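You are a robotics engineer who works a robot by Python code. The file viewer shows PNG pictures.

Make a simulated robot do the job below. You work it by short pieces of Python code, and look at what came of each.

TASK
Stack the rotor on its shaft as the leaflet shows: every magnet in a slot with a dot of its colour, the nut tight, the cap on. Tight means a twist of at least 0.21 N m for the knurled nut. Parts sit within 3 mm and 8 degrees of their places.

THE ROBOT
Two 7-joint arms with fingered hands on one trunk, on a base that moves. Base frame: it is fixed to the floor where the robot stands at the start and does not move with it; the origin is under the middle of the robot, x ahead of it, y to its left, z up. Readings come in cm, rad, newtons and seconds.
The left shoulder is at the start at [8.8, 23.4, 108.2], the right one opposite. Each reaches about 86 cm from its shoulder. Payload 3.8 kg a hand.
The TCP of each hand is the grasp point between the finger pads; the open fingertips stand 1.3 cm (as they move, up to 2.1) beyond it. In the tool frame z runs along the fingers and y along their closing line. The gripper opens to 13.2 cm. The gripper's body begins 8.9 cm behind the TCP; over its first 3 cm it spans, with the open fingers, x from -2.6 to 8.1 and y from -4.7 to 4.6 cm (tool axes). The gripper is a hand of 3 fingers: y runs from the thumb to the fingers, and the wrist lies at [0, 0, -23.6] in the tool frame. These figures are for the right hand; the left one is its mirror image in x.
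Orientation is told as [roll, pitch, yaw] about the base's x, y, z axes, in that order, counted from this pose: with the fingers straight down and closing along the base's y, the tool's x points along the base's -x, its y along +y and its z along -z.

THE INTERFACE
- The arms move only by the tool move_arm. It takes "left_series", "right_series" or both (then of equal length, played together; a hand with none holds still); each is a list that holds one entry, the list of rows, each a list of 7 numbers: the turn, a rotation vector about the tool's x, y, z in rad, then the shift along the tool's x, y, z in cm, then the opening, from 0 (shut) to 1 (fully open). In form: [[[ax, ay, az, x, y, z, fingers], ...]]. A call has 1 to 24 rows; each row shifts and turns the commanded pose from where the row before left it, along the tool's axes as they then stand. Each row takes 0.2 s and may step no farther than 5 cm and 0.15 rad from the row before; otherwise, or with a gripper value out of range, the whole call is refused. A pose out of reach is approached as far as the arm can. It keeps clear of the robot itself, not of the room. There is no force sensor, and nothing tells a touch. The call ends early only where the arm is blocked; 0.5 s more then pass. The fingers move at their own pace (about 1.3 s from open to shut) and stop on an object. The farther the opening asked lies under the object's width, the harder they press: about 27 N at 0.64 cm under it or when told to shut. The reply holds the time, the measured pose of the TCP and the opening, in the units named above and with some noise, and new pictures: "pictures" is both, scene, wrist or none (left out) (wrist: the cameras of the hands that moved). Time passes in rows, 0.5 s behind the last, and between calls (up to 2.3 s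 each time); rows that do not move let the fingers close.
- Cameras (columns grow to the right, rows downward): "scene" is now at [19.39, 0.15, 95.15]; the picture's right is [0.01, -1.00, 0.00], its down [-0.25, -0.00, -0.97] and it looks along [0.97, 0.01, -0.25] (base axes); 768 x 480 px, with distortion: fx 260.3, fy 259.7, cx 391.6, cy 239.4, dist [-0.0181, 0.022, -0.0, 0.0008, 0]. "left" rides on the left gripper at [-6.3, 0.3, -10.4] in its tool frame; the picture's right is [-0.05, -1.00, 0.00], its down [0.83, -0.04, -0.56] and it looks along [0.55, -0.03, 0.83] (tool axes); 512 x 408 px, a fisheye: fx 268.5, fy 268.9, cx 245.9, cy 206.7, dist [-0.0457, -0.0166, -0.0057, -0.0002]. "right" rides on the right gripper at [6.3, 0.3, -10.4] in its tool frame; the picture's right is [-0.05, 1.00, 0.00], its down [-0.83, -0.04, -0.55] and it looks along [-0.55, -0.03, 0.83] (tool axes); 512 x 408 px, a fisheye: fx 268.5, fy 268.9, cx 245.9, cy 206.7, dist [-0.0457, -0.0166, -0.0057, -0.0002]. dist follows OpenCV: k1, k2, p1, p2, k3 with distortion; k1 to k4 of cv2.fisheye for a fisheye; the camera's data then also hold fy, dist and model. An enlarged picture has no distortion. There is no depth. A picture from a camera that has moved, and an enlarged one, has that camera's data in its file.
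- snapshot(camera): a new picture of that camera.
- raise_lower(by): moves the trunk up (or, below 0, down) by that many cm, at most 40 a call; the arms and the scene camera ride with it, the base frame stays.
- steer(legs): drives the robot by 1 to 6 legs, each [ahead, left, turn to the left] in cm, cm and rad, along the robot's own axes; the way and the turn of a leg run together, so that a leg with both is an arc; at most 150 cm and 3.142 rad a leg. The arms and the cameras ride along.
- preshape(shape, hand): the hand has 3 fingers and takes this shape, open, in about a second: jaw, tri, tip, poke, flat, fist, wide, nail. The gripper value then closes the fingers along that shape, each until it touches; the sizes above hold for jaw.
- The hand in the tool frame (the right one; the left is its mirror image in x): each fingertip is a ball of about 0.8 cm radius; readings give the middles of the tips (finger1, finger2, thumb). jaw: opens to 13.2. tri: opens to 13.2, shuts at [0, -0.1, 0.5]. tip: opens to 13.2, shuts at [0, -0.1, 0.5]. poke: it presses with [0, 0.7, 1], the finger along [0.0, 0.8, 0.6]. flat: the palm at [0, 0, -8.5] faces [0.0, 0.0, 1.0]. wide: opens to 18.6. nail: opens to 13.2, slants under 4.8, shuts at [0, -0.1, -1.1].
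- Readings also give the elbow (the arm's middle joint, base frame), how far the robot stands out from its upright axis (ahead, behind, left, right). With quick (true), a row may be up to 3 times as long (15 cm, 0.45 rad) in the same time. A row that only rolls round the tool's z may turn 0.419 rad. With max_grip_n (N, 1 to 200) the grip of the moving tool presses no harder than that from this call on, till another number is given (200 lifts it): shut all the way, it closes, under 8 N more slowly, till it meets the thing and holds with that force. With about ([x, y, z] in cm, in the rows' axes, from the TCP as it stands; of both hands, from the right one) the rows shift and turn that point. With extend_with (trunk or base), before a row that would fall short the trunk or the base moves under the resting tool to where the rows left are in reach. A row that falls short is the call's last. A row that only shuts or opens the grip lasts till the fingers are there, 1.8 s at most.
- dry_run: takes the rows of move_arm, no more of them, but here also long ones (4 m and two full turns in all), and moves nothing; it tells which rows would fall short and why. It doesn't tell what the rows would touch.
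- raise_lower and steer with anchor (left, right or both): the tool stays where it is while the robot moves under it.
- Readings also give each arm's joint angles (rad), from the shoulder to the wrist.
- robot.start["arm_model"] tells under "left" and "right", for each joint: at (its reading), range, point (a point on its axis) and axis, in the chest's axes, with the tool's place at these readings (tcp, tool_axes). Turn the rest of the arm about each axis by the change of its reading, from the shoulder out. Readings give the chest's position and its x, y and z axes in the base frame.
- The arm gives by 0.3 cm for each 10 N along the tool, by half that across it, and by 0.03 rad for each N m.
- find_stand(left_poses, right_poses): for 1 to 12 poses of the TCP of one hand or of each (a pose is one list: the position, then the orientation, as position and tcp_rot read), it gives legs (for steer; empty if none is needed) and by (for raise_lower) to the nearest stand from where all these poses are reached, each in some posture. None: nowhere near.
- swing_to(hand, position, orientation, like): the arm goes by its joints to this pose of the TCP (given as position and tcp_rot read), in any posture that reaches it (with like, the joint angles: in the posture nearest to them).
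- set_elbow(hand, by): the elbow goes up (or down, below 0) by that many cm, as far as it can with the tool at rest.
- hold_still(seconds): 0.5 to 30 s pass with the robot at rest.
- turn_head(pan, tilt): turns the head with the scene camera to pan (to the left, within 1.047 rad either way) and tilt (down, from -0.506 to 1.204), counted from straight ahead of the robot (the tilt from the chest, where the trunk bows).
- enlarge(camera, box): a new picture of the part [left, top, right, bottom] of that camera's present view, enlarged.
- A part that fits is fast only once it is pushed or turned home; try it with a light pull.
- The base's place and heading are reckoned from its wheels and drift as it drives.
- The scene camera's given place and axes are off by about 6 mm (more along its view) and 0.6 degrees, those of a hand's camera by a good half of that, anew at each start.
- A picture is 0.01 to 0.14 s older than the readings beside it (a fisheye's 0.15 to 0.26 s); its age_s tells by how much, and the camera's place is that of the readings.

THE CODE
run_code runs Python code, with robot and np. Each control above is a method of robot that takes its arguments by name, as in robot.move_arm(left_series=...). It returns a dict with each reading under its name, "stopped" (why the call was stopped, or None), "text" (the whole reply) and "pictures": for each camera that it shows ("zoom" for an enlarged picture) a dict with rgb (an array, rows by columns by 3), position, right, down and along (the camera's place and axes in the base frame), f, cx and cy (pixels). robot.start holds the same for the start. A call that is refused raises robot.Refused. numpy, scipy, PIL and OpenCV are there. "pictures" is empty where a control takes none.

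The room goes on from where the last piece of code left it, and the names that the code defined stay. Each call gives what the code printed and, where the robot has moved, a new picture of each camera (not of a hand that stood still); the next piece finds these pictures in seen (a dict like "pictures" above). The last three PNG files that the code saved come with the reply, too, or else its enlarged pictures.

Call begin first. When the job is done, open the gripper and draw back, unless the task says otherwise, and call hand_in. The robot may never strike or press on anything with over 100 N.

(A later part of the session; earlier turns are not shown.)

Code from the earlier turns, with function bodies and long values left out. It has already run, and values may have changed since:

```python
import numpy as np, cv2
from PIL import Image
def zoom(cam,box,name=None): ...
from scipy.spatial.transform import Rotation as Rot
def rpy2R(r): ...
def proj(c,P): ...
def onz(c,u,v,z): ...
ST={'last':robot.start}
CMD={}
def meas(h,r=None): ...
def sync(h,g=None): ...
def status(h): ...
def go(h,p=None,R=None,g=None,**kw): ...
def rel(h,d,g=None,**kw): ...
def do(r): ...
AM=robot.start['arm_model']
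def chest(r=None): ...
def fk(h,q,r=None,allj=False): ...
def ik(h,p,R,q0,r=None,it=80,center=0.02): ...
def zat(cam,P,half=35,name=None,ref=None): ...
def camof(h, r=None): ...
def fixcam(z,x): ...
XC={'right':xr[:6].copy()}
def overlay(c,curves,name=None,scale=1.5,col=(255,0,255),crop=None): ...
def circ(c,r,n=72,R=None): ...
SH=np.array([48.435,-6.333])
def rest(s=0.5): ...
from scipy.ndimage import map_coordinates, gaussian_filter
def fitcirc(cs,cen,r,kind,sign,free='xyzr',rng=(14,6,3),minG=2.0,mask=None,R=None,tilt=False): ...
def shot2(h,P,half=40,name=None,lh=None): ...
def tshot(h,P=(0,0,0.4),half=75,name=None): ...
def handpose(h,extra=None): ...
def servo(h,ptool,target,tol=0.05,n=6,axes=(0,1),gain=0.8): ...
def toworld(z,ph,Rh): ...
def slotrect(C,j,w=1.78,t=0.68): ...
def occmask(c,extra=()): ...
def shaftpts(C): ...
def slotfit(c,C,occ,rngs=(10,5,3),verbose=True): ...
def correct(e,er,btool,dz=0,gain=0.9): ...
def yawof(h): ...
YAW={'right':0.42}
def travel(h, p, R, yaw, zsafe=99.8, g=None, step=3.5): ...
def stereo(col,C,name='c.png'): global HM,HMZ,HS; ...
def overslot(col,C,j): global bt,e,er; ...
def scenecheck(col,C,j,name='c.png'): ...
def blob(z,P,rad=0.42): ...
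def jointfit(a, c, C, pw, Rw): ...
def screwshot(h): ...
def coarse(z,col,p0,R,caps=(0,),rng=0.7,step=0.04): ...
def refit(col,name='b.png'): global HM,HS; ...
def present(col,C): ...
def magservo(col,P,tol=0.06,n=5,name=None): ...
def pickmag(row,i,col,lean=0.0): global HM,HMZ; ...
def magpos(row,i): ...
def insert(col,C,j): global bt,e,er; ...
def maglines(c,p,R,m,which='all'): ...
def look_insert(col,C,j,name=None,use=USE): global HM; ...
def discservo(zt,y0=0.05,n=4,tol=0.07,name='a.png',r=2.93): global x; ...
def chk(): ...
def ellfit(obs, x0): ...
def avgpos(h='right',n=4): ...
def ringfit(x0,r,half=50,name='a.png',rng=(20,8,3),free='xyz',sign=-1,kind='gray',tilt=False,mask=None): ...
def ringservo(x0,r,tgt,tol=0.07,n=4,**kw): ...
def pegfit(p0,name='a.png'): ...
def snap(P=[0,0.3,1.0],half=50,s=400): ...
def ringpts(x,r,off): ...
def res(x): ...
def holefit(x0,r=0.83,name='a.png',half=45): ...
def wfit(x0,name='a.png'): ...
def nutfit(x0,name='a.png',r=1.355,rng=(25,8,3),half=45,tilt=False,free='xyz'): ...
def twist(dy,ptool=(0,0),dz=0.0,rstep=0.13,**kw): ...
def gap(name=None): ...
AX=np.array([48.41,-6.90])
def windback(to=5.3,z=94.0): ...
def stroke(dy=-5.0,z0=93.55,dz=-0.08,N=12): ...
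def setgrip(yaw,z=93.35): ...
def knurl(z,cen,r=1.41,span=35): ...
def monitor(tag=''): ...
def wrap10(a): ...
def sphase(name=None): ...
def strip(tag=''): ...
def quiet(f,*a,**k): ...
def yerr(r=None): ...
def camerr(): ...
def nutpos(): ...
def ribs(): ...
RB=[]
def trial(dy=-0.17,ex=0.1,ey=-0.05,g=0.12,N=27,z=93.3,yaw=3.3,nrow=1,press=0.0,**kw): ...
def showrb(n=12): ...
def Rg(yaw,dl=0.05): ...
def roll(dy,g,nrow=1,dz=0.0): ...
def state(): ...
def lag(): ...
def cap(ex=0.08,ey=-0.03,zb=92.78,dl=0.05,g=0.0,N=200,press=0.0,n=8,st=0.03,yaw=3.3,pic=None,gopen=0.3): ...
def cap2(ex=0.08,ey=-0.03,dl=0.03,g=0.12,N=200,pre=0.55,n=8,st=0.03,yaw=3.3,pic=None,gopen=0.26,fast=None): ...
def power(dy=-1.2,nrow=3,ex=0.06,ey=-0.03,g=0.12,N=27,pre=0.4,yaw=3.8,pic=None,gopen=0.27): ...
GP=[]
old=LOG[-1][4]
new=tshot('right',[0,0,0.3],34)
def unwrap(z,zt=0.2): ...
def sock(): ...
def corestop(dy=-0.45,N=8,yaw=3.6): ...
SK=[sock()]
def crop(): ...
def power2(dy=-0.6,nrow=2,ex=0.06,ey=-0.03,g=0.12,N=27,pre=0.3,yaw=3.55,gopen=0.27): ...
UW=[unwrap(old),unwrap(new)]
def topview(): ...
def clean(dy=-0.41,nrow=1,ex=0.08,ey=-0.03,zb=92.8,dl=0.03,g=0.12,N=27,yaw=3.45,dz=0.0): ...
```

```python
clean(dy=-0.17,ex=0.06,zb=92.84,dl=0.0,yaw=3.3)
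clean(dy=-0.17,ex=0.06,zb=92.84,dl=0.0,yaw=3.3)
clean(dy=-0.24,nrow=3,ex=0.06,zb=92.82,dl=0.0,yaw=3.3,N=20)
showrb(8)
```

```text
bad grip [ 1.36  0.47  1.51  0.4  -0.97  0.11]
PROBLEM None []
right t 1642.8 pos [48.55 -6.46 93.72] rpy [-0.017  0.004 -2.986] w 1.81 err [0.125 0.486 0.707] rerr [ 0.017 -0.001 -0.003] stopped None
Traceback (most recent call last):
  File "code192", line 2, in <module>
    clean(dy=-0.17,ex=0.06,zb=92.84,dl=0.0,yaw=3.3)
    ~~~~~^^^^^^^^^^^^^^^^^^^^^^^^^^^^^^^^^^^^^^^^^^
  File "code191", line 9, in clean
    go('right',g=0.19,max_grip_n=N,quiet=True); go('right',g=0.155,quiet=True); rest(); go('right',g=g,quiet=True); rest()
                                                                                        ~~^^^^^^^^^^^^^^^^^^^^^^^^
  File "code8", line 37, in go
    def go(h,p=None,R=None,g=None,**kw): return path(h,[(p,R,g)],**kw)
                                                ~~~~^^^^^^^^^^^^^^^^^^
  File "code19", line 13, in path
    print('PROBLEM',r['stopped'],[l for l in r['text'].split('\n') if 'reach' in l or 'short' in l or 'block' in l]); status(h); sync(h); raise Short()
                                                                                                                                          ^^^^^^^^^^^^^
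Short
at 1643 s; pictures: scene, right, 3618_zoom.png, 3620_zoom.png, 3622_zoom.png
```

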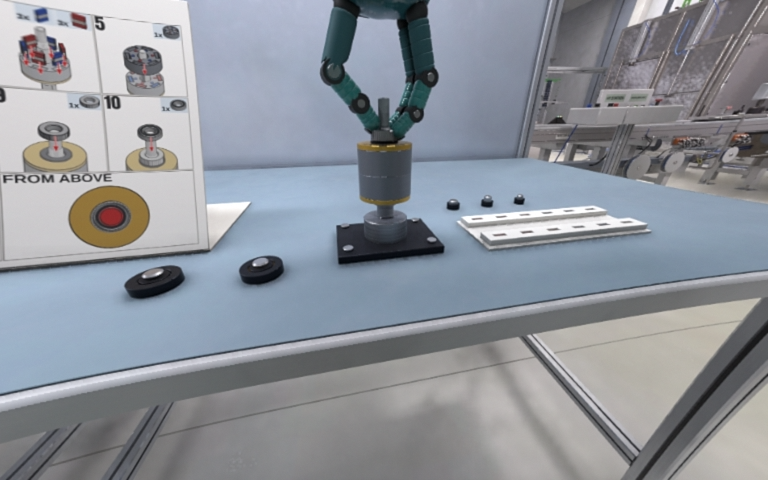

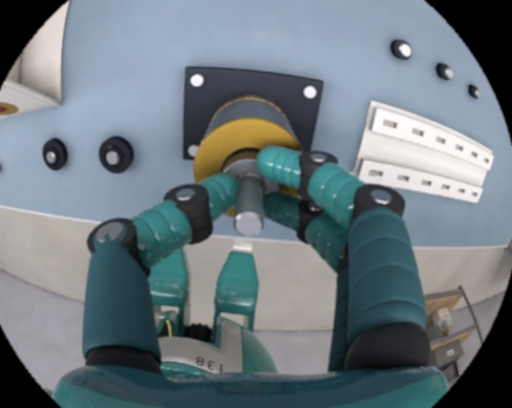

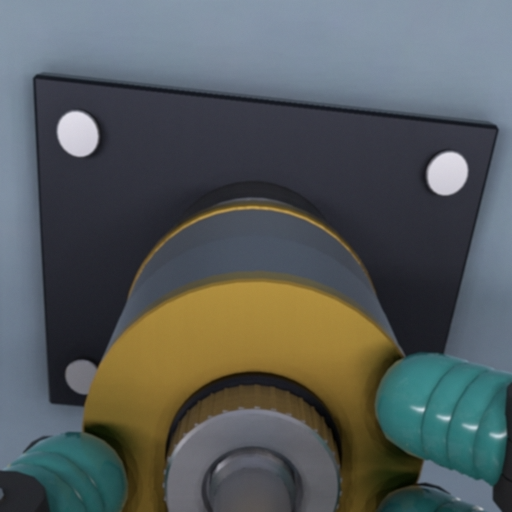

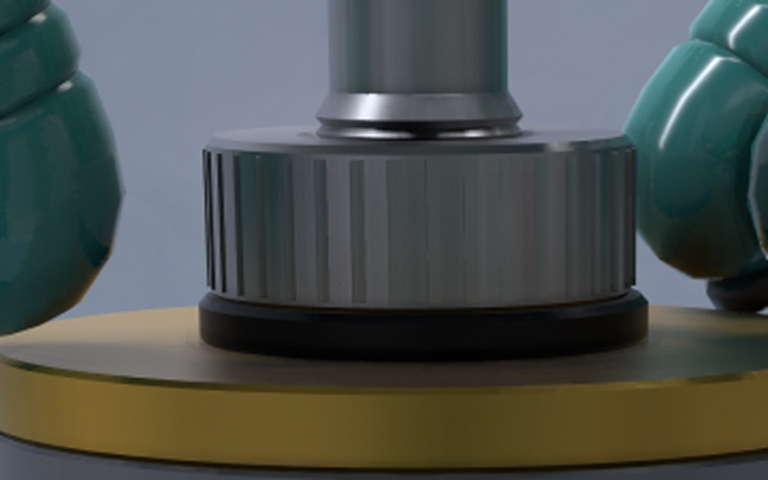

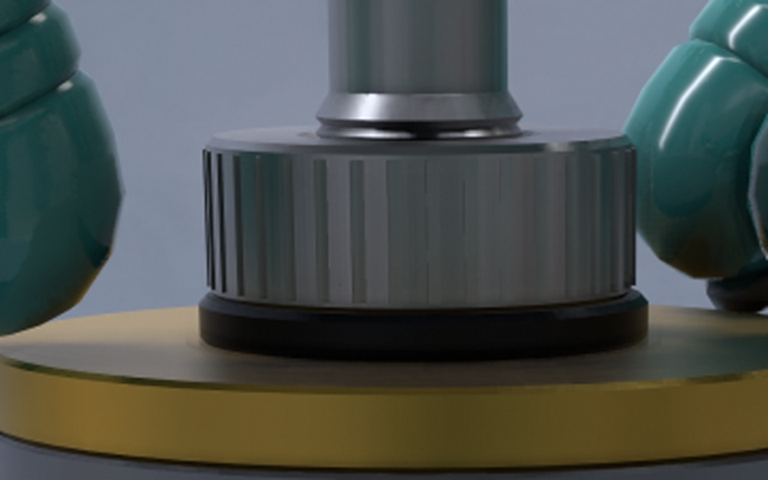

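```python
CMD['right']=dict(p=np.array([48.425,-6.946,93.013]),R=Rg(3.3,0),g=0.12)
go('right',CMD['right']['p']+[0,0,0.2],g=0.3,quiet=True,tol=2); rest(1.0); status('right')
trial(ex=0.06,N=20,z=93.27); trial(ex=0.06,N=20,z=93.27); trial(dy=-0.41,ex=0.06,N=20,z=93.27,yaw=3.4)
showrb(8); gap('b.png');
```

```text
right t 1644.6 pos [48.51 -6.74 93.33] rpy [ 0.001 -0.002 -2.987] w 3.95 err [0.085 0.206 0.117] rerr [-0.001  0.002 -0.004] stopped None
nut [ 0.09 -0.07  0.14] give -0.0010 cam 0.0036 q7 0.001 ribs 2.5->2.6  d 0.1  h 225.70 225.53 [ 1.64  1.72 -1.84] [ 1.66  1.29 -1.07]
PROBLEM None []
right t 1662.6 pos [48.46 -6.59 93.88] rpy [-0.009  0.007 -2.989] w 2.0 err [0.025 0.347 0.825] rerr [ 0.01  -0.006 -0.006] stopped None
Traceback (most recent call last):
  File "code193", line 4, in <module>
    trial(ex=0.06,N=20,z=93.27); trial(ex=0.06,N=20,z=93.27); trial(dy=-0.41,ex=0.06,N=20,z=93.27,yaw=3.4)
                                 ~~~~~^^^^^^^^^^^^^^^^^^^^^^
  File "code179", line 20, in trial
    go('right',g=g,max_grip_n=N,quiet=True); rest(); f0=np.array(ST['last']['right_fingertips'])[:,1]
    ~~^^^^^^^^^^^^^^^^^^^^^^^^^^^^^^^^^^^^^
  File "code8", line 37, in go
    def go(h,p=None,R=None,g=None,**kw): return path(h,[(p,R,g)],**kw)
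                                                ~~~~^^^^^^^^^^^^^^^^^^
  File "code19", line 13, in path
    print('PROBLEM',r['stopped'],[l for l in r['text'].split('\n') if 'reach' in l or 'short' in l or 'block' in l]); status(h); sync(h); raise Short()
                                                                                                                                          ^^^^^^^^^^^^^
Short
at 1663 s; pictures: scene, right, 3673_zoom.png, 3676_zoom.png, 3678_zoom.png
```

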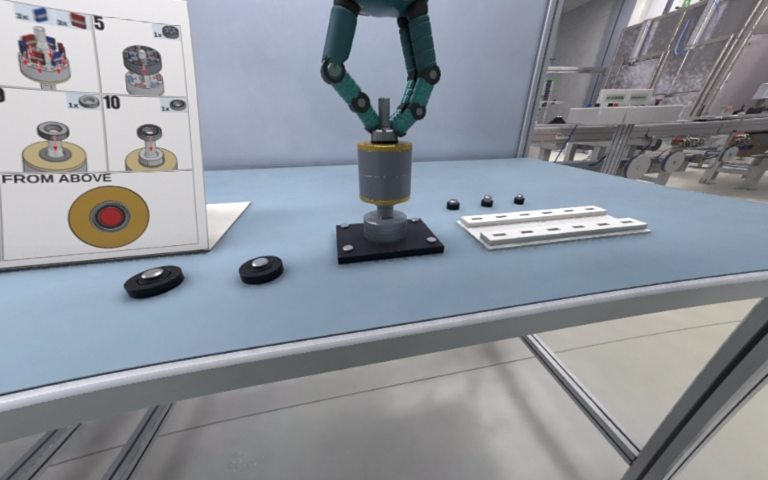

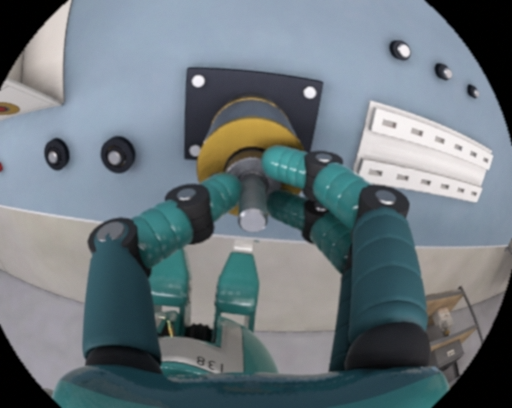

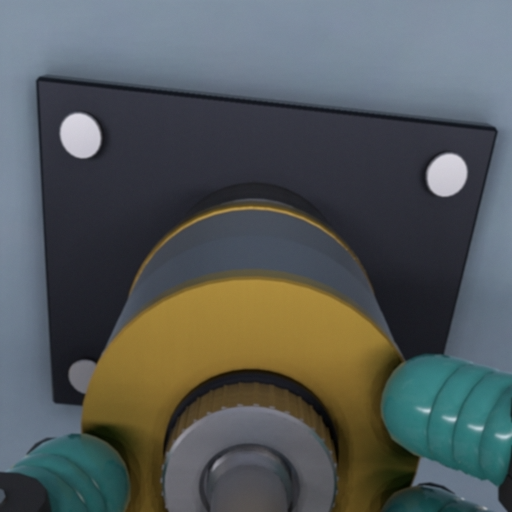

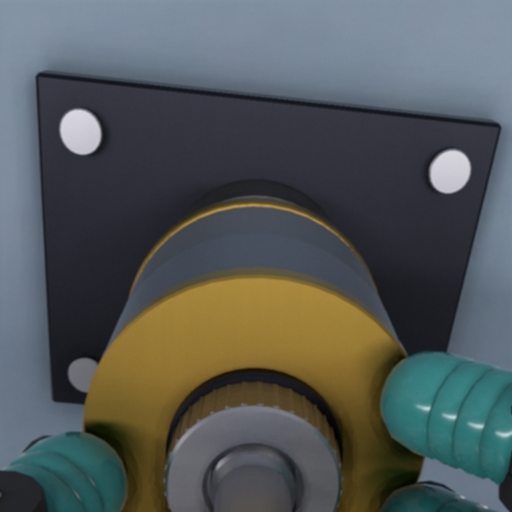

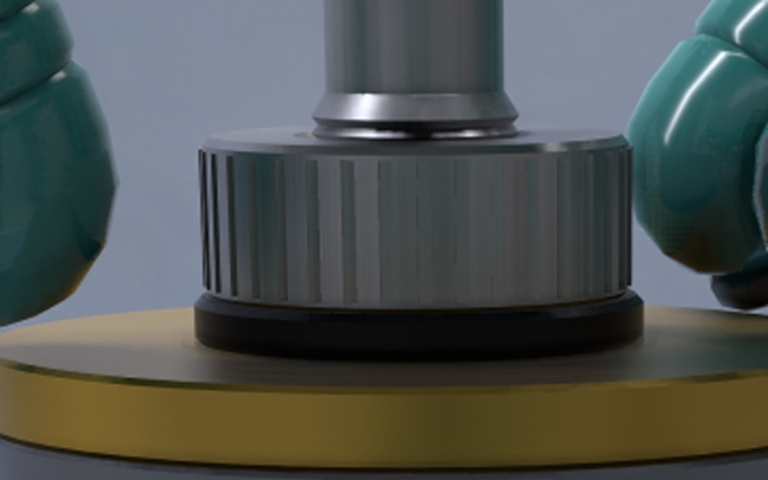

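```python
CMD['right']=dict(p=np.array([48.435,-6.937,93.055]),R=Rg(3.3,0),g=0.12); YAW['right']=3.3
go('right',CMD['right']['p']+[0,0,0.3],g=0.34,quiet=True,tol=2); rel('right',[0,0,2],quiet=True); rest(1.0); status('right')
GP.append(crop())
def sub(a,i): y0,y1,y2=a[i-1],a[i],a[i+1]; return i+0.5*(y0-y2)/(y0-2*y1+y2+1e-9)
for k,im in enumerate(GP):
    g=gaussian_filter(im.astype(float).mean(2),0.7)
    # washer's side edges
    row=g[215:230].mean(0); d=np.gradient(row); xl=sub(-d,3+(-d[3:45]).argmax()); xr=sub(d,440+d[440:477].argmax()); xc=int(round((xl+xr)/2))
    out=[]
    col=g[:,xc-30:xc+30].mean(1); dv=np.gradient(col)
    bot=sub(-dv,190+(-dv[190:222]).argmax()); foot=sub(dv,245+dv[245:268].argmax()) if dv[245:268].argmax()<22 else np.nan
    print(k,'nut lower edge %.2f washer foot %.2f diff %.2f'%(bot,foot,foot-bot))
Image.fromarray(np.hstack([cv2.resize(np.clip((im[:,:70].astype(float)-10)*2,0,255).astype(np.uint8),None,fx=3,fy=3,interpolation=cv2.INTER_CUBIC) for im in GP])).save('a.png')
```

```text
right t 1665.2 pos [48.33 -6.81 95.57] rpy [ 0.001 -0.003 -2.989] w 4.51 err [-0.105  0.127  0.215] rerr [-0.001  0.003 -0.006] stopped None
0 nut lower edge 210.86 washer foot nan diff nan
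1 nut lower edge 205.91 washer foot 260.45 diff 54.54
2 nut lower edge 204.80 washer foot 260.05 diff 55.25
3 nut lower edge 206.53 washer foot 260.26 diff 53.73
4 nut lower edge 204.79 washer foot 258.21 diff 53.42
5 nut lower edge 208.38 washer foot 261.85 diff 53.46
at 1665 s; pictures: scene, right, a.png
```

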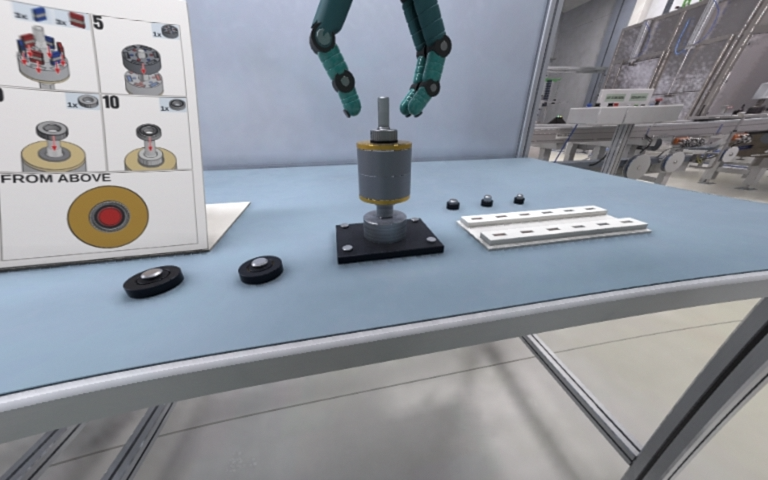

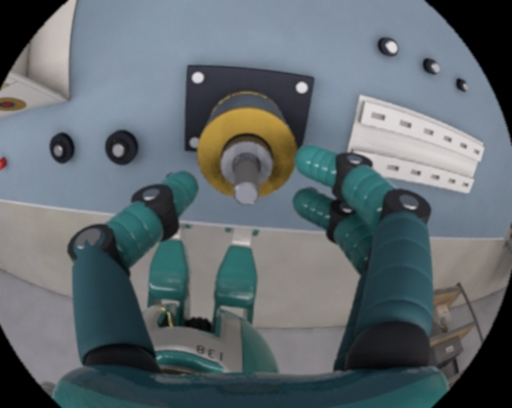

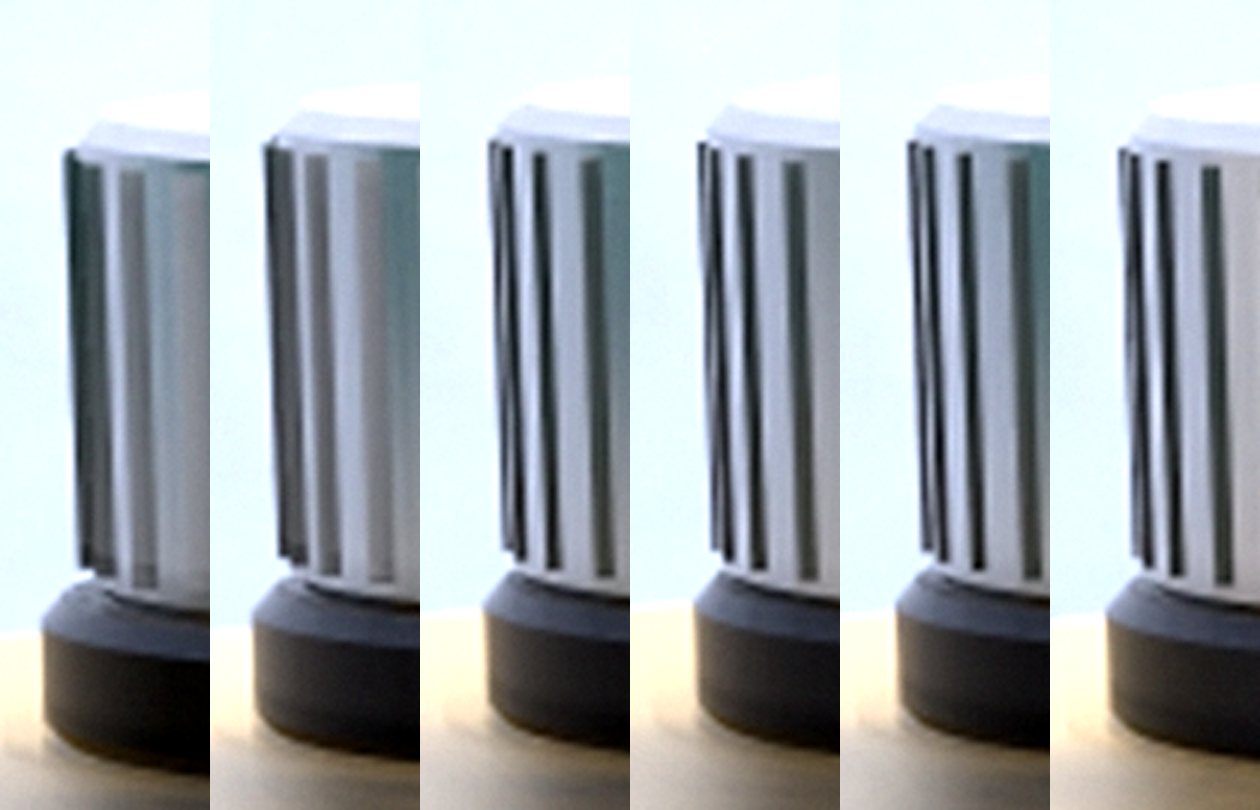

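```python
def toppress(g=0.075,ey=0.12,lagmax=1.3,yaw=3.4):
    if abs(YAW['right']-yaw)>0.3: twist(yaw-YAW['right'],quiet=True)
    go('right',np.r_[AX,94.5],Rg(yaw,0.02),g=0.2,quiet=True); YAW['right']=yaw; rest()
    pp,Rh=quiet(servo,'right',[0.03,ey,0.4],[48.56,-6.89,94.15],tol=0.05,n=7,axes=(0,1,2),gain=0.7)
    a=ribs(); l0=meas('right')[0][2]-CMD['right']['p'][2]
    go('right',g=g,max_grip_n=27,quiet=True); d=0
    for k in range(9):
        rel('right',[0,0,-0.25],quiet=True,tol=2.5); d+=0.25; rest(); l=meas('right')[0][2]-CMD['right']['p'][2]-l0
        if l>lagmax-0.25: break
    print('down',d,'lag %.2f'%l,ST['last']['right_fingertips'],'ribs %.1f'%a[0]); RB.append(a)
    return d
DD=toppress()
zat('scene',np.r_[SH,93],20,'b.png'); tshot('right',[0,0,0.3],55,'a.png');
```

```text
down 1.5 lag 1.25 [[1.2, 1.37, 0.55], [-1.14, 1.3, 0.61], [0.01, -1.42, 0.44]] ribs 2.9
at 1681 s; pictures: scene, right, b.png, a.png
```

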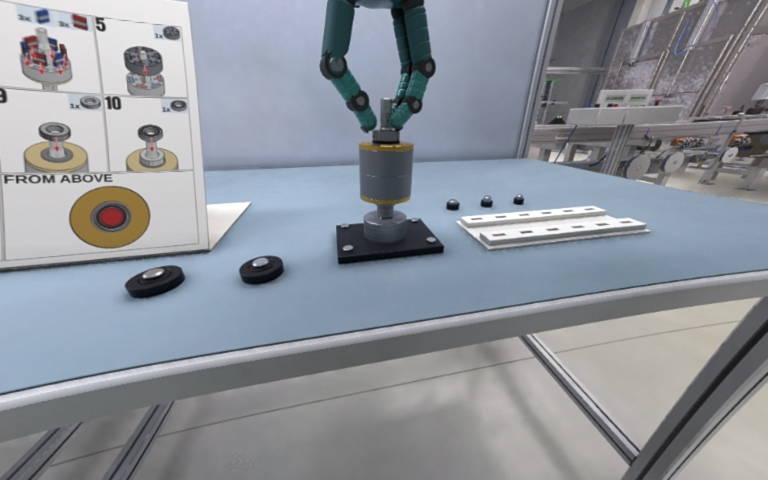

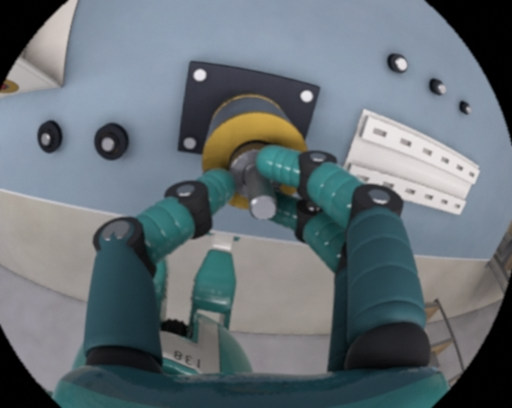

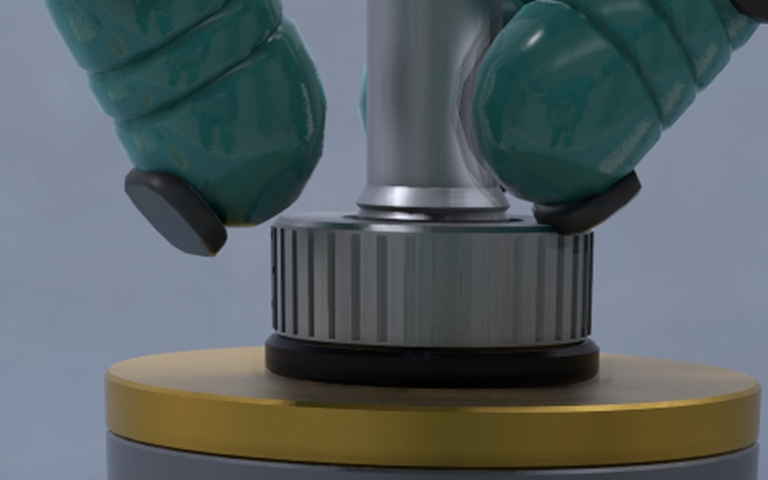

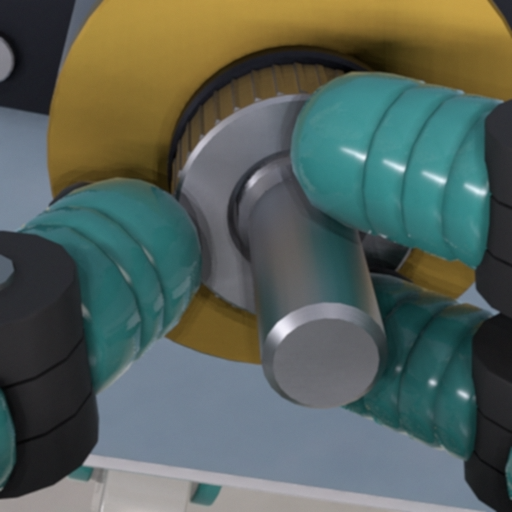

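```python
rel('right',[0,0,DD],step=0.4,quiet=True,tol=2.5); go('right',g=0.3,quiet=True); rest()
def low(dy=-0.41,nrow=1,ex=0.06,ey=-0.03,dl=0.07,g=0.125,N=22,pre=0.5,yaw=3.45,gopen=0.26):
    if abs(YAW['right']-yaw)>0.5: twist(yaw-YAW['right'],quiet=True)
    go('right',np.r_[AX,93.6],Rg(yaw,dl),g=gopen,quiet=True); YAW['right']=yaw; rest()
    pp,Rh=quiet(servo,'right',[ex,ey,0.4],[48.56,-6.89,92.92],tol=0.05,n=7,axes=(0,1,2),gain=0.7)
    a=ribs(); C=[crop()]
    rel('right',[0,0,-pre],step=0.2,quiet=True,tol=2.5)
    go('right',g=g,max_grip_n=N,quiet=True,tol=2.5); rest(); f0=np.array(ST['last']['right_fingertips'])[:,1:].ravel(); C.append(crop()); l0=meas('right')[0][2]-CMD['right']['p'][2]
    if f0[4]<-1.4: roll(dy,g,nrow)
    else: print('bad grip')
    C.append(crop()); s1=state(); f1=np.array(ST['last']['right_fingertips'])[:,1:].ravel(); C.append(crop()); l1=meas('right')[0][2]-CMD['right']['p'][2]
    rel('right',[0,0,pre+0.15],g=0.3,quiet=True,tol=2.5); s2=state(); C.append(crop())
    go('right',R=Rg(yaw,dl),quiet=True); YAW['right']=yaw; rest()
    b=ribs(); RB.extend([a,b]); C.append(crop())
    print('lag %.2f %.2f'%(l0,l1),'recoil',((np.array(s1)-s2)*1000).round(1),'ribs %.1f->%.1f'%(a[0],b[0]),'\n   ',f0,f1)
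    im=np.vstack([np.hstack(C[:3]),np.hstack(C[3:])]); Image.fromarray(np.clip((im.astype(float)-25)*1.9,0,255).astype(np.uint8)).save('b.png')
low(); topview()
```

```text
lag 0.44 0.58 recoil [-3.9 -3.2 -2. ] ribs 3.1->-0.8 
    [ 1.45  0.32  1.39  0.25 -1.42  0.02] [ 0.64  0.29  1.72  0.52 -1.59  0.28]
at 1702 s; pictures: scene, right, b.png, a.png
```

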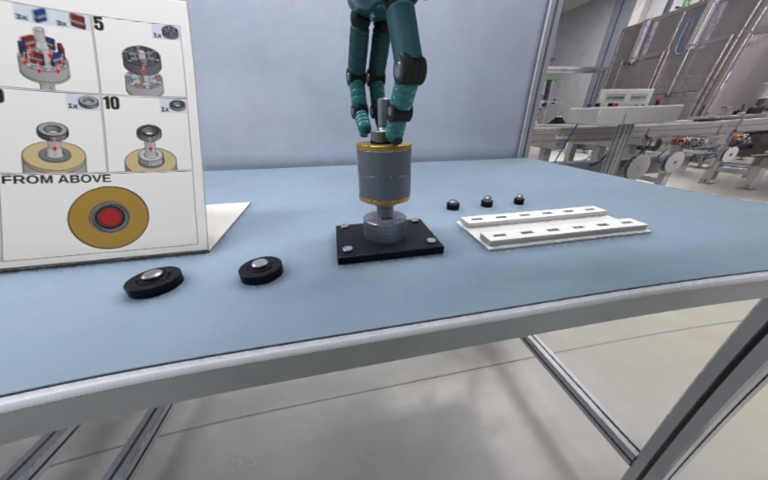

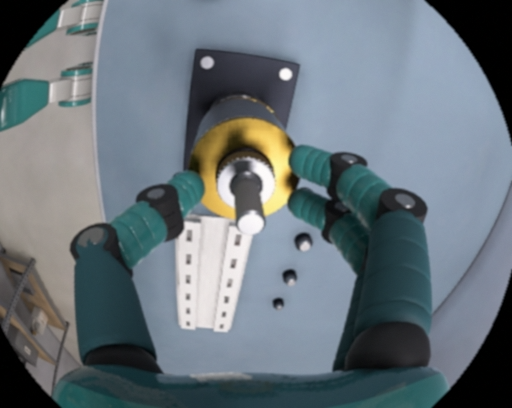

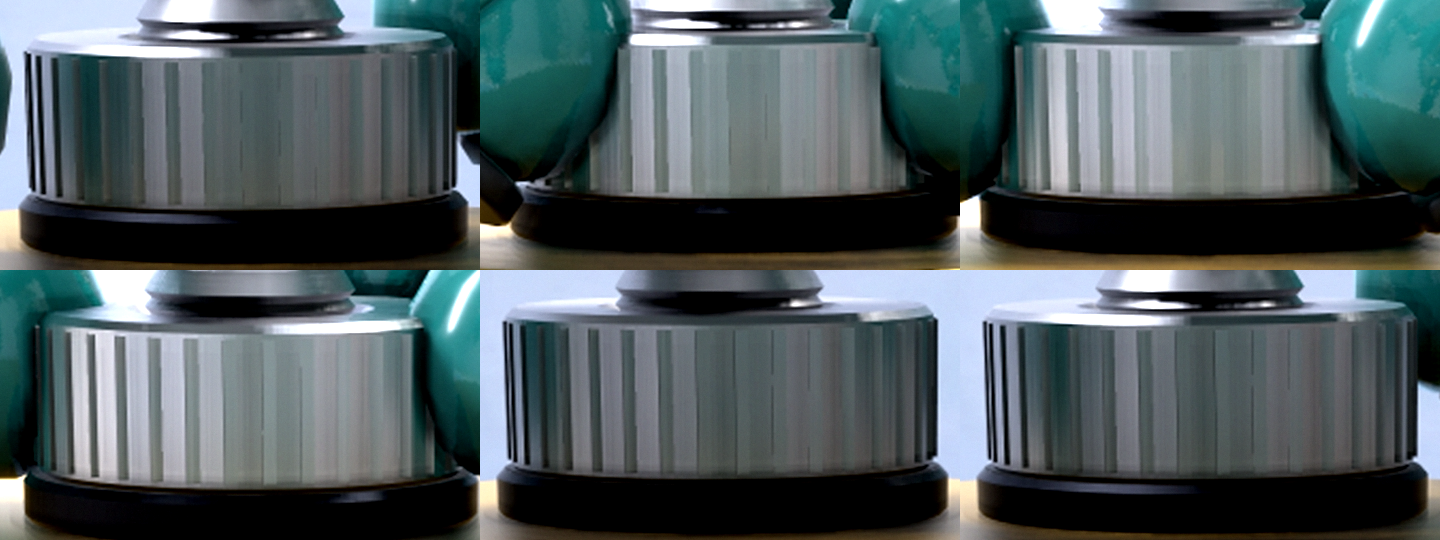

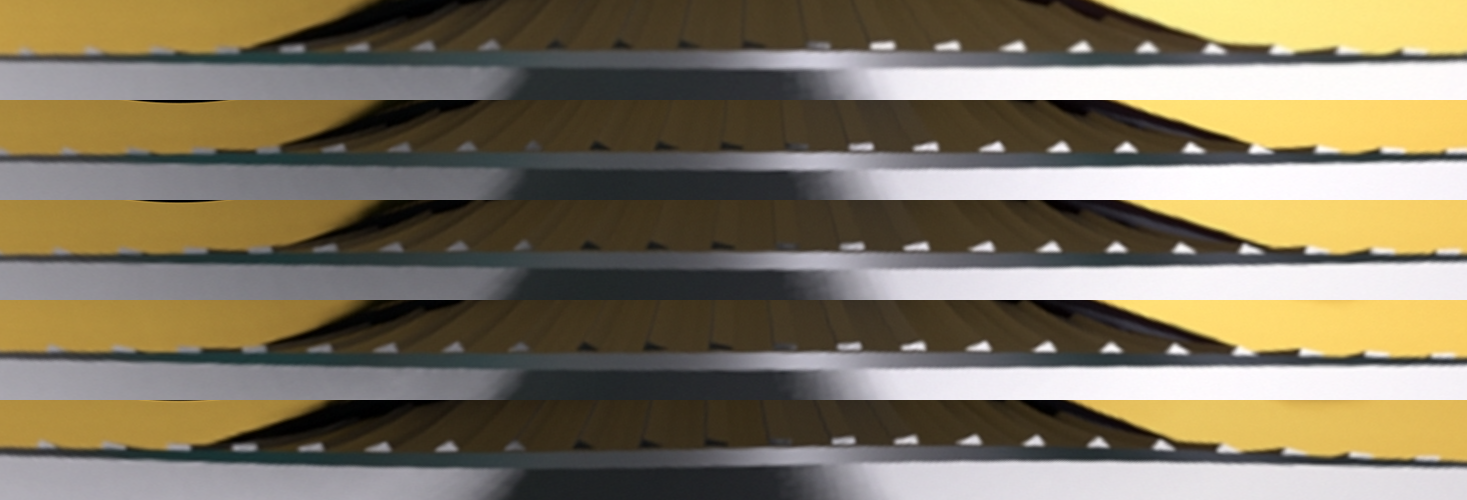

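```python
go('right',np.r_[AX,100],rpy2R([0,0,4.94]),g=0.4,step=2,quiet=True)
twist(1.2-YAW['right'],quiet=True); rest()
z=shot2('right',np.r_[SH,94],45,'c.png'); c=shot2('scene',np.r_[SH,94.5],25)
TP=fitcirc([z],[48.56,-6.89,95.87],0.49,'gray',1,free='xyr',rng=(14,5,3))
print('top z by scene',[onz(c,384,v,0) is None for v in [0]] if False else proj(c,[[TP[0],TP[1],95.87]]))
overlay(c,[circ(TP[:3],0.49),circ([TP[0],TP[1],93.1],1.36),circ([TP[0],TP[1],91.8],2.93)],'b.png',1.3)
r=do(robot.raise_lower(by=7)); sync('left'); sync('right')
print(r['trunk travel left (down, up)'],r['stands out'],r['chest position'],r['robot x, y, heading'])
```

```text
right fit [-0.024 -0.042  0.005  0.001 -0.002  0.001] 0.08563517162544357
scene fit [ 0.04  -0.04  -0.066  0.001  0.002 -0.001] 0.03415054619556482
circle [48.619 -6.826 95.87   0.492] n [120] med 0.02
top z by scene [[400.697  90.635]]
[-45.8, 2.4] [55.8, 28.0, 59.1, 39.1] [0.31, -0.04, 116.23] [-0.19, 0.1, -0.002]
at 1712 s; pictures: scene, right, left, c.png, b.png
```

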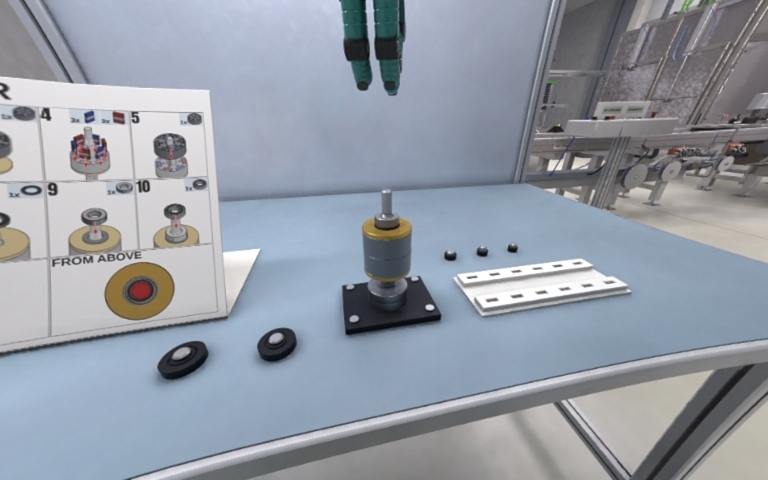

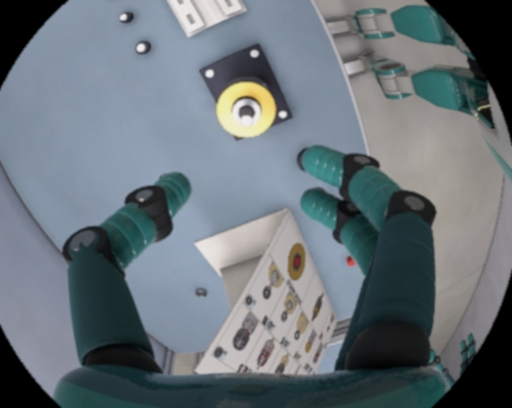

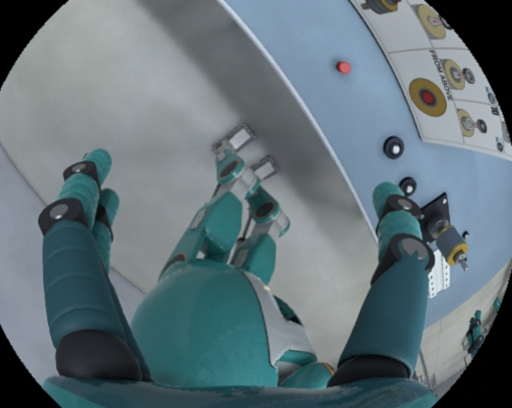

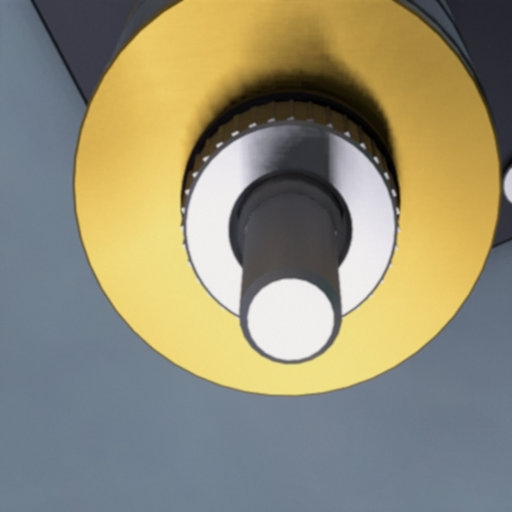

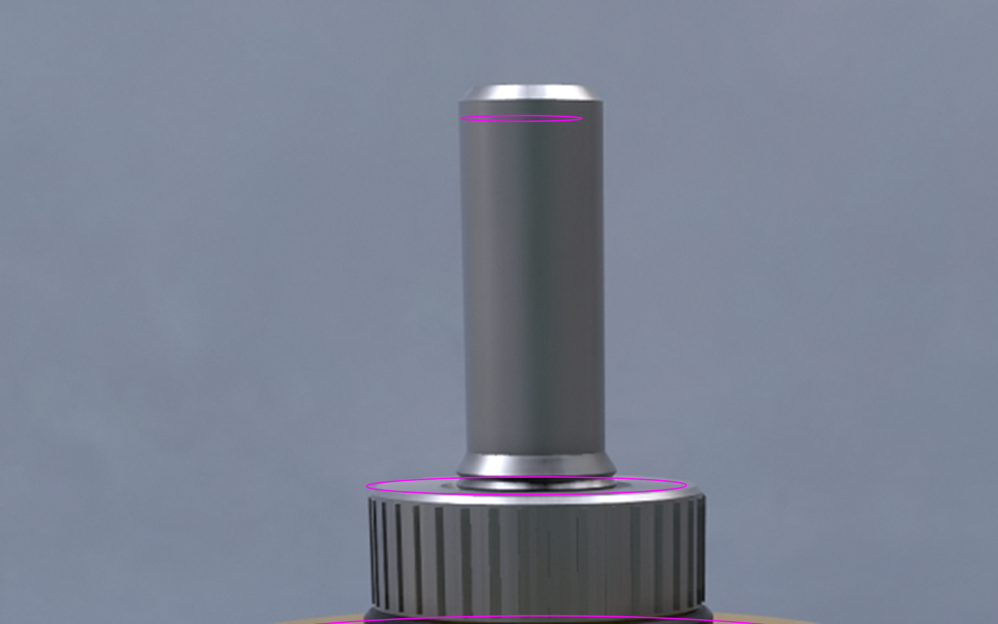

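```python
ZT=96.08
r=ST['last']; print(r['chest axes'])
for h in ['left','right']:
    print(h,np.array(AM[h]['range']).round(2).tolist())
    p,R,pts,axs=fk(h,r[h+'_joint angles'],None,True); print(pts.round(1),p.round(1),meas(h)[0])
cn=camof('right')
zl=fixcam(zoom('right',[170,190,350,380],'a.png'),XC['right'])
```

```text
[[0.9717, -0.0017, -0.2361], [0.0018, 1.0, 0.0001], [0.2361, -0.0005, 0.9717]]
left [[-1.15, 2.97], [-0.4, 2.57], [-2.57, 2.57], [0.03, 2.51], [-2.86, 2.86], [-2.01, 2.01], [-3.0, 3.0]]
[[  2.3  17.3 115.8]
 [  4.   24.  116.1]
 [  2.7  32.2 121.2]
 [  2.5  51.1 133.8]
 [ 11.8  47.5 134.2]
 [ 28.2  36.  131.4]
 [ 28.1  36.  125.9]] [ 27.9  35.9 107.8] [ 28.01  35.91 107.77]
right [[-1.15, 2.97], [-0.4, 2.57], [-2.57, 2.57], [0.03, 2.51], [-2.86, 2.86], [-2.01, 2.01], [-3.0, 3.0]]
[[  2.2 -17.4 115.8]
 [  4.7 -23.5 117.9]
 [ 13.3 -27.1 120.5]
 [ 34.4 -32.9 126.8]
 [ 40.7 -25.4 128.6]
 [ 48.7  -6.9 130.6]
 [ 48.7  -6.9 125.1]] [ 48.5  -6.8 107. ] [ 48.68  -6.8  107.01]
at 1712 s; pictures: a.png
```

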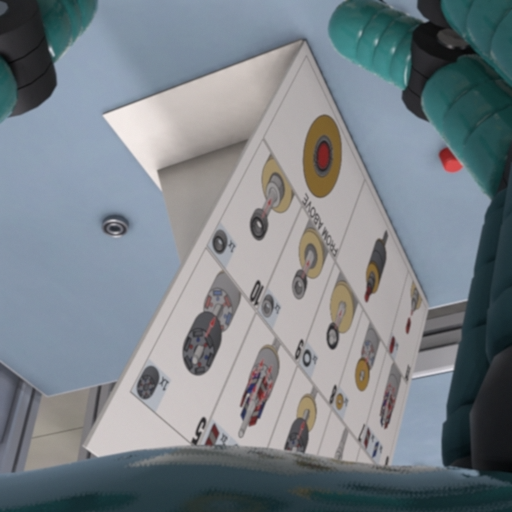

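```python
for nm,uv,z_ in [('base corner',(104,115),80.2),('brace foot',(158,170),80.2),('front corner',(304,41),80.2),('bearing',(115,226),80.7),('top corner',(85,448),106.6),('front left',(428,305),80.2),('cap',(450,160),81.8)]:
    print(nm,onz(zl,uv[0],uv[1],z_))
# card as a point cloud
u,v=np.meshgrid(np.linspace(0,1,22),np.linspace(14.4,62,40))
CARD=np.stack([50+13.9*u.ravel(),v.ravel(),80+26.7*u.ravel()],1)
tri_=np.array([[50+13.9*a+b*(69-(50+13.9*a))*(1-a)+b*a*0,26,80+26.7*a] for a in np.linspace(0,1,15) for b in np.linspace(0,1,8)])
CARD=np.vstack([CARD,tri_])
def segd(P,a,b):
    t=np.clip((P-a)@(b-a)/((b-a)@(b-a)),0,1); return np.linalg.norm(P-(a+t[:,None]*(b-a)),axis=1).min()
def arm_clear(h,q,r):
    p,R,pts,axs=fk(h,q,r,True)
    return min(segd(CARD,pts[3],pts[5]),segd(CARD,pts[1],pts[3])),segd(CARD,pts[5],p-R[:,2]*8),pts[3]
def swivel(h,p,R,r,q0):
    # walk the null space
    out=[]; rg=np.array(AM[h]['range'])
    q,e,m=ik(h,p,R,q0,r)
    if e>0.2: return out
    for sg in (1,-1):
        qq=q.copy(); nv=None
        for k in range(22):
            pp,RR,pts,axs=fk(h,qq,r,True); J=np.vstack([np.cross(axs,pp-pts).T/30,axs.T]); n=np.linalg.svd(J)[2][-1]
            n=n*sg if nv is None else n*np.sign(n@nv); nv=n
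            qq,e,m=ik(h,p,R,qq+0.15*n,r,it=10,center=0)
            if e>0.2 or m<0.03: break
            out.append((qq.copy(),m)+arm_clear(h,qq,r))
    out.append((q,0.5)+arm_clear(h,q,r)); return out
cp,cR=chest()
B=np.array([75.6,28.2,79.8])
for h,dys in [('left',[-25,-15,0]),('right',[20,30,40])]:
    for dx in [18,22]:
        for dy in dys:
            r={'chest position':cp+[dx,dy,0],'chest axes':cR.T}
            R=rpy2R([0,0,1.57 if h=='right' else -1.57]); o=swivel(h,B,R,r,ST['last'][h+'_joint angles'])
            if not o: print(h,dx,dy,'no'); continue
            b=max(o,key=lambda a:a[2]); print(h,dx,dy,'default %.1f'%o[-1][2],'best clear %.1f hand %.1f margin %.2f'%(b[2],b[3],b[1]),b[4].round(0),b[0].round(2))
```

```text
base corner [68.428 13.999 80.2  ]
brace foot [67.29 22.12 80.2 ]
front corner [49.795 13.833 80.2  ]
bearing [74.721 27.066 80.7  ]
top corner [ 63.776  12.487 106.6  ]
front left [48.844 55.502 80.2  ]
cap [41.933 30.415 81.8  ]
left 18 -25 no
left 18 -15 default 0.4 best clear 0.4 hand 10.1 margin 0.50 [ 47.  30. 112.] [ 1.34  1.06 -1.31  0.94 -1.5   1.27 -2.99]
left 18 0 default 1.0 best clear 5.4 hand 10.1 margin 0.06 [ 53.  32. 123.] [ 1.96  0.74 -2.51  1.17 -0.61  0.77 -2.89]
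left 22 -25 no
left 22 -15 default 0.8 best clear 3.8 hand 10.1 margin 0.04 [ 51.  30. 120.] [ 1.7   1.17 -2.07  1.21 -1.07  0.93 -2.96]
left 22 0 default 1.7 best clear 6.7 hand 10.1 margin 0.05 [ 56.  34. 125.] [ 2.02  0.82 -2.52  1.4  -0.76  0.67 -2.74]
right 18 20 no
right 18 30 default 1.4 best clear 4.3 hand 10.1 margin 0.11 [ 54.  15. 119.] [ 1.99  0.17 -2.46  0.84 -0.47  0.92  0.59]
right 18 40 default 1.8 best clear 5.5 hand 10.1 margin 0.04 [ 55.  19. 123.] [ 2.03  0.39 -2.53  1.09 -0.47  0.78  0.47]
right 22 20 default 1.7 best clear 4.1 hand 10.1 margin 0.11 [ 55.  12. 118.] [ 2.02 -0.04 -2.46  0.72 -0.42  0.98  0.73]
right 22 30 default 3.0 best clear 6.4 hand 10.1 margin 0.07 [ 57.  15. 123.] [ 2.11  0.21 -2.5   1.13 -0.46  0.75  0.67]
right 22 40 default 2.9 best clear 7.1 hand 10.1 margin 0.06 [ 58.  18. 125.] [ 2.1   0.45 -2.51  1.33 -0.6   0.66  0.62]
at 1712 s; pictures: none, as the robot has not moved
```

```python
u,v=np.meshgrid(np.linspace(0,1,22),np.linspace(13,56,40))
CARD=np.stack([49.8+14.2*u.ravel(),v.ravel(),80+26.7*u.ravel()],1)
CARD=np.vstack([CARD,[[ (49.8+14.2*a)*(1-b)+b*(67.5*(1-a)+64*a),22,80+26.7*a] for a in np.linspace(0,1,15) for b in np.linspace(0,1,8)]])
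ROT=np.array([[48.5,-6.9,z_] for z_ in np.linspace(80,96.1,9)])
def Rrake(t=np.radians(42),az=np.radians(88),roll=np.radians(25)):
    hdir=np.array([np.cos(az),np.sin(az),0]); zt=hdir*np.sin(t)-np.array([0,0,1])*np.cos(t); xt=hdir*np.cos(t)+np.array([0,0,1])*np.sin(t)
    R=np.stack([xt,np.cross(zt,xt),zt],1); return R@Rot.from_rotvec([0,0,roll]).as_matrix()
for rl in [25,-25]:
    R=Rrake(roll=np.radians(rl)); print(rl,[(R@np.array(q)).round(2) for q in [[-1.2,1.25,0.5],[0,-1.35,0.4],[1.2,1.25,0.5]]])
for dx,dy in [(19,10),(19,15),(20,20)]:
    r={'chest position':cp+[dx,dy,0],'chest axes':cR.T}; q=np.array(ST['last']['right_joint angles'])
    R=Rrake(roll=np.radians(-25))
    for P in [[66,0,88],[74,10,85],[75,29.5,84],[75,29.5,81.5],[74,15,81.5],[69,2,81.5]]:
        q,e,m=ik('right',np.array(P,float),R,q,r); p_,R_,pts,axs=fk('right',q,r,True); a=arm_clear('right',q,r)
        print(dx,dy,P,'err %.2f marg %.2f card %.1f %.1f rotor %.1f'%(e,m,a[0],a[1],min(segd(ROT,pts[3],pts[5]),segd(ROT,pts[1],pts[3]))),a[2].round(0),q.round(2))
```

```text
25 [array([ 0.6 , -0.89, -1.45]), array([-1.2 ,  0.73,  0.08]), array([1.67, 0.69, 0.  ])]
-25 [array([ 1.64, -0.14, -0.75]), array([-1.23, -0.11, -0.68]), array([0.68, 1.51, 0.71])]
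19 10 [66, 0, 88] err 0.00 marg 0.26 card 28.9 19.9 rotor 21.4 [ 50. -30. 127.] [ 2.03  1.04 -2.3   1.78  0.03  0.44  2.47]
19 10 [74, 10, 85] err 0.00 marg 0.32 card 21.4 18.1 rotor 23.1 [ 55. -19. 122.] [ 1.94  0.65 -2.24  1.32  0.17  0.54  2.52]
19 10 [75, 29.5, 84] err 0.00 marg 0.17 card 6.1 8.7 rotor 20.4 [ 54.  -3. 116.] [ 1.9   0.1  -2.24  0.75  0.18  0.63  2.84]
19 10 [75, 29.5, 81.5] err 0.00 marg 0.15 card 6.5 8.4 rotor 18.0 [ 54.  -3. 113.] [ 1.82  0.07 -2.19  0.66  0.09  0.64  2.85]
19 10 [74, 15, 81.5] err 0.00 marg 0.32 card 17.9 14.3 rotor 20.8 [ 56. -15. 119.] [ 1.88  0.49 -2.24  1.19  0.24  0.51  2.52]
19 10 [69, 2, 81.5] err 0.00 marg 0.34 card 27.8 21.1 rotor 20.7 [ 53. -27. 121.] [ 1.84  0.88 -2.22  1.55  0.08  0.45  2.39]
19 15 [66, 0, 88] err 0.00 marg 0.35 card 28.9 19.9 rotor 21.4 [ 48. -29. 126.] [ 1.95  1.18 -2.22  1.76 -0.18  0.54  2.56]
19 15 [74, 10, 85] err 0.00 marg 0.36 card 21.4 18.1 rotor 22.7 [ 54. -18. 122.] [ 1.9   0.77 -2.2   1.35  0.06  0.59  2.53]
19 15 [75, 29.5, 84] err 0.00 marg 0.30 card 6.1 8.7 rotor 22.6 [ 55.  -2. 119.] [ 1.94  0.24 -2.27  0.96  0.27  0.57  2.7 ]
19 15 [75, 29.5, 81.5] err 0.00 marg 0.30 card 6.2 8.4 rotor 20.7 [ 55.  -2. 116.] [ 1.87  0.22 -2.24  0.89  0.22  0.57  2.7 ]
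19 15 [74, 15, 81.5] err 0.00 marg 0.35 card 17.8 14.3 rotor 20.6 [ 56. -14. 119.] [ 1.85  0.61 -2.21  1.25  0.15  0.53  2.5 ]
19 15 [69, 2, 81.5] err 0.00 marg 0.41 card 27.8 21.1 rotor 20.2 [ 51. -26. 120.] [ 1.77  1.   -2.16  1.54 -0.08  0.53  2.44]
20 20 [66, 0, 88] err 0.00 marg 0.39 card 28.9 19.9 rotor 21.3 [ 45. -28. 124.] [ 1.83  1.33 -2.09  1.75 -0.36  0.64  2.61]
20 20 [74, 10, 85] err 0.00 marg 0.40 card 21.4 18.1 rotor 22.4 [ 54. -17. 122.] [ 1.85  0.91 -2.16  1.41 -0.05  0.62  2.53]
20 20 [75, 29.5, 84] err 0.00 marg 0.29 card 6.4 8.7 rotor 24.3 [ 57.  -1. 121.] [ 1.96  0.39 -2.28  1.16  0.31  0.52  2.57]
20 20 [75, 29.5, 81.5] err 0.00 marg 0.31 card 6.2 8.4 rotor 22.7 [ 57.  -1. 118.] [ 1.9   0.37 -2.26  1.11  0.28  0.51  2.56]
20 20 [74, 15, 81.5] err 0.00 marg 0.38 card 17.7 14.3 rotor 20.7 [ 56. -13. 120.] [ 1.82  0.75 -2.19  1.34  0.07  0.54  2.47]
20 20 [69, 2, 81.5] err 0.00 marg 0.50 card 27.8 21.1 rotor 19.7 [ 49. -24. 119.] [ 1.69  1.14 -2.07  1.55 -0.22  0.61  2.46]
at 1712 s; pictures: none, as the robot has not moved
```

```python
def rollfor(t,a=2.6): return -np.arctan2(1.2-0.1/np.tan(t)*0,a)
for dx,dy in [(20,15),(20,22)]:
    r={'chest position':cp+[dx,dy,0],'chest axes':cR.T}
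    for t in [45,52,58]:
        for az in [90,102]:
            R=Rrake(np.radians(t),np.radians(az),np.radians(-25))
            o=swivel('right',np.array([75,29.5,81.5]),R,r,[1.87,0.22,-2.24,0.89,0.22,0.57,2.7])
            if not o: print(dx,dy,t,az,'no'); continue
            def sc(a):
                pts=fk('right',a[0],r,True)[2]; return min(a[2]-4.5,min(segd(ROT,pts[3],pts[5]),segd(ROT,pts[1],pts[3]))-8)
            b=max([a for a in o if a[1]>0.1],key=sc); print(dx,dy,t,az,'default %.1f'%o[-1][2],o[-1][4].round(0),'| best %.1f card %.1f hand %.1f marg %.2f'%(sc(b),b[2],b[3],b[1]),b[4].round(0),b[0].round(2))
```

```text
20 15 45 90 default 7.6 [ 57.  -3. 116.] | best 4.1 card 8.6 hand 8.6 marg 0.14 [ 57.  -5. 113.] [ 1.74  0.32 -1.93  0.94 -0.23  0.57  2.86]
20 15 45 102 default 8.2 [ 55.  -2. 110.] | best 4.5 card 9.0 hand 9.7 marg 0.15 [ 55.  -3. 107.] [ 1.52  0.19 -1.34  0.58 -0.9   1.03  2.85]
20 15 52 90 default 10.0 [ 57.  -5. 113.] | best 6.5 card 11.1 hand 8.3 marg 0.15 [ 56.  -8. 109.] [ 1.57  0.37 -1.67  0.94 -0.45  0.6   2.85]
20 15 52 102 default 9.7 [ 55.  -2. 108.] | best 5.4 card 9.9 hand 9.7 marg 0.40 [ 55.  -2. 107.] [ 1.57  0.18 -1.67  0.5  -0.35  1.    2.6 ]
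20 15 58 90 default 11.7 [ 56.  -7. 111.] | best 7.3 card 11.9 hand 8.3 marg 0.56 [ 56.  -7. 110.] [ 1.62  0.35 -1.89  0.91  0.12  0.61  2.44]
20 15 58 102 default 10.1 [ 54.  -1. 106.] | best 5.2 card 9.7 hand 9.6 marg 0.31 [ 54.  -1. 107.] [ 1.6   0.1  -2.1   0.35  0.27  1.1   2.38]
20 22 45 90 default 7.3 [ 57.  -2. 117.] | best 4.0 card 8.5 hand 8.6 marg 0.15 [ 57.  -5. 114.] [ 1.69  0.52 -1.87  1.12 -0.36  0.57  2.85]
20 22 45 102 default 7.9 [ 57.  -1. 113.] | best 4.8 card 9.3 hand 9.7 marg 0.14 [ 55.  -4. 107.] [ 1.47  0.42 -1.36  0.85 -0.89  1.    2.86]
20 22 52 90 default 9.5 [ 57.  -4. 114.] | best 6.2 card 10.7 hand 8.3 marg 0.20 [ 56.  -7. 110.] [ 1.53  0.56 -1.65  1.09 -0.46  0.61  2.8 ]
20 22 52 102 default 9.7 [ 56.  -2. 110.] | best 5.8 card 10.3 hand 9.7 marg 0.39 [ 56.  -3. 108.] [ 1.52  0.42 -1.59  0.78 -0.45  0.96  2.61]
20 22 58 90 default 11.2 [ 56.  -6. 112.] | best 7.1 card 11.6 hand 8.3 marg 0.55 [ 56.  -7. 110.] [ 1.56  0.54 -1.8   1.06 -0.02  0.63  2.45]
20 22 58 102 default 10.8 [ 56.  -2. 108.] | best 6.2 card 10.8 hand 9.6 marg 0.50 [ 56.  -2. 108.] [ 1.54  0.39 -1.76  0.69 -0.13  1.01  2.41]
at 1712 s; pictures: none, as the robot has not moved
```

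```python
go('right',[42,-20,107],g=0.3,step=3)
go('left',[22,36,110],g=0.4,step=3)
r=do(robot.steer(legs=[[0,15,0],[19,0,0]])); sync('left'); sync('right')
print(r['robot x, y, heading'],r['stands out'],r['chest position']); status('right'); status('left'); print([l for l in r['text'].split('\n')][:3])
```

```text
right t 1713.4 pos [ 41.67 -20.06 107.24] rpy [ 0.003 -0.002  1.194] w 3.89 err [-0.33 -0.06  0.24] rerr [-0.001 -0.004 -0.001] stopped None
left t 1714.5 pos [ 21.9   36.16 110.04] rpy [0.005 0.008 0.895] w 7.59 err [-0.1   0.16  0.04] rerr [-0.002 -0.002  0.001] stopped None
[18.58, 14.7, -0.008] [48.6, 28.0, 56.6, 52.0] [19.17, 14.41, 116.26]
right t 1718.3 pos [ 60.58  -5.82 107.44] rpy [0.002 0.    1.188] w 3.91 err [0. 0. 0.] rerr [0. 0. 0.] stopped None
left t 1718.3 pos [ 41.03  50.47 110.07] rpy [0.006 0.007 0.889] w 5.28 err [0. 0. 0.] rerr [0. 0. 0.] stopped None
['t: 1718.3', 'left_position: [41.03, 50.47, 110.07]', 'left_tcp_rot: [0.006, 0.007, 0.889]']
at 1718 s; pictures: scene, right, left
```

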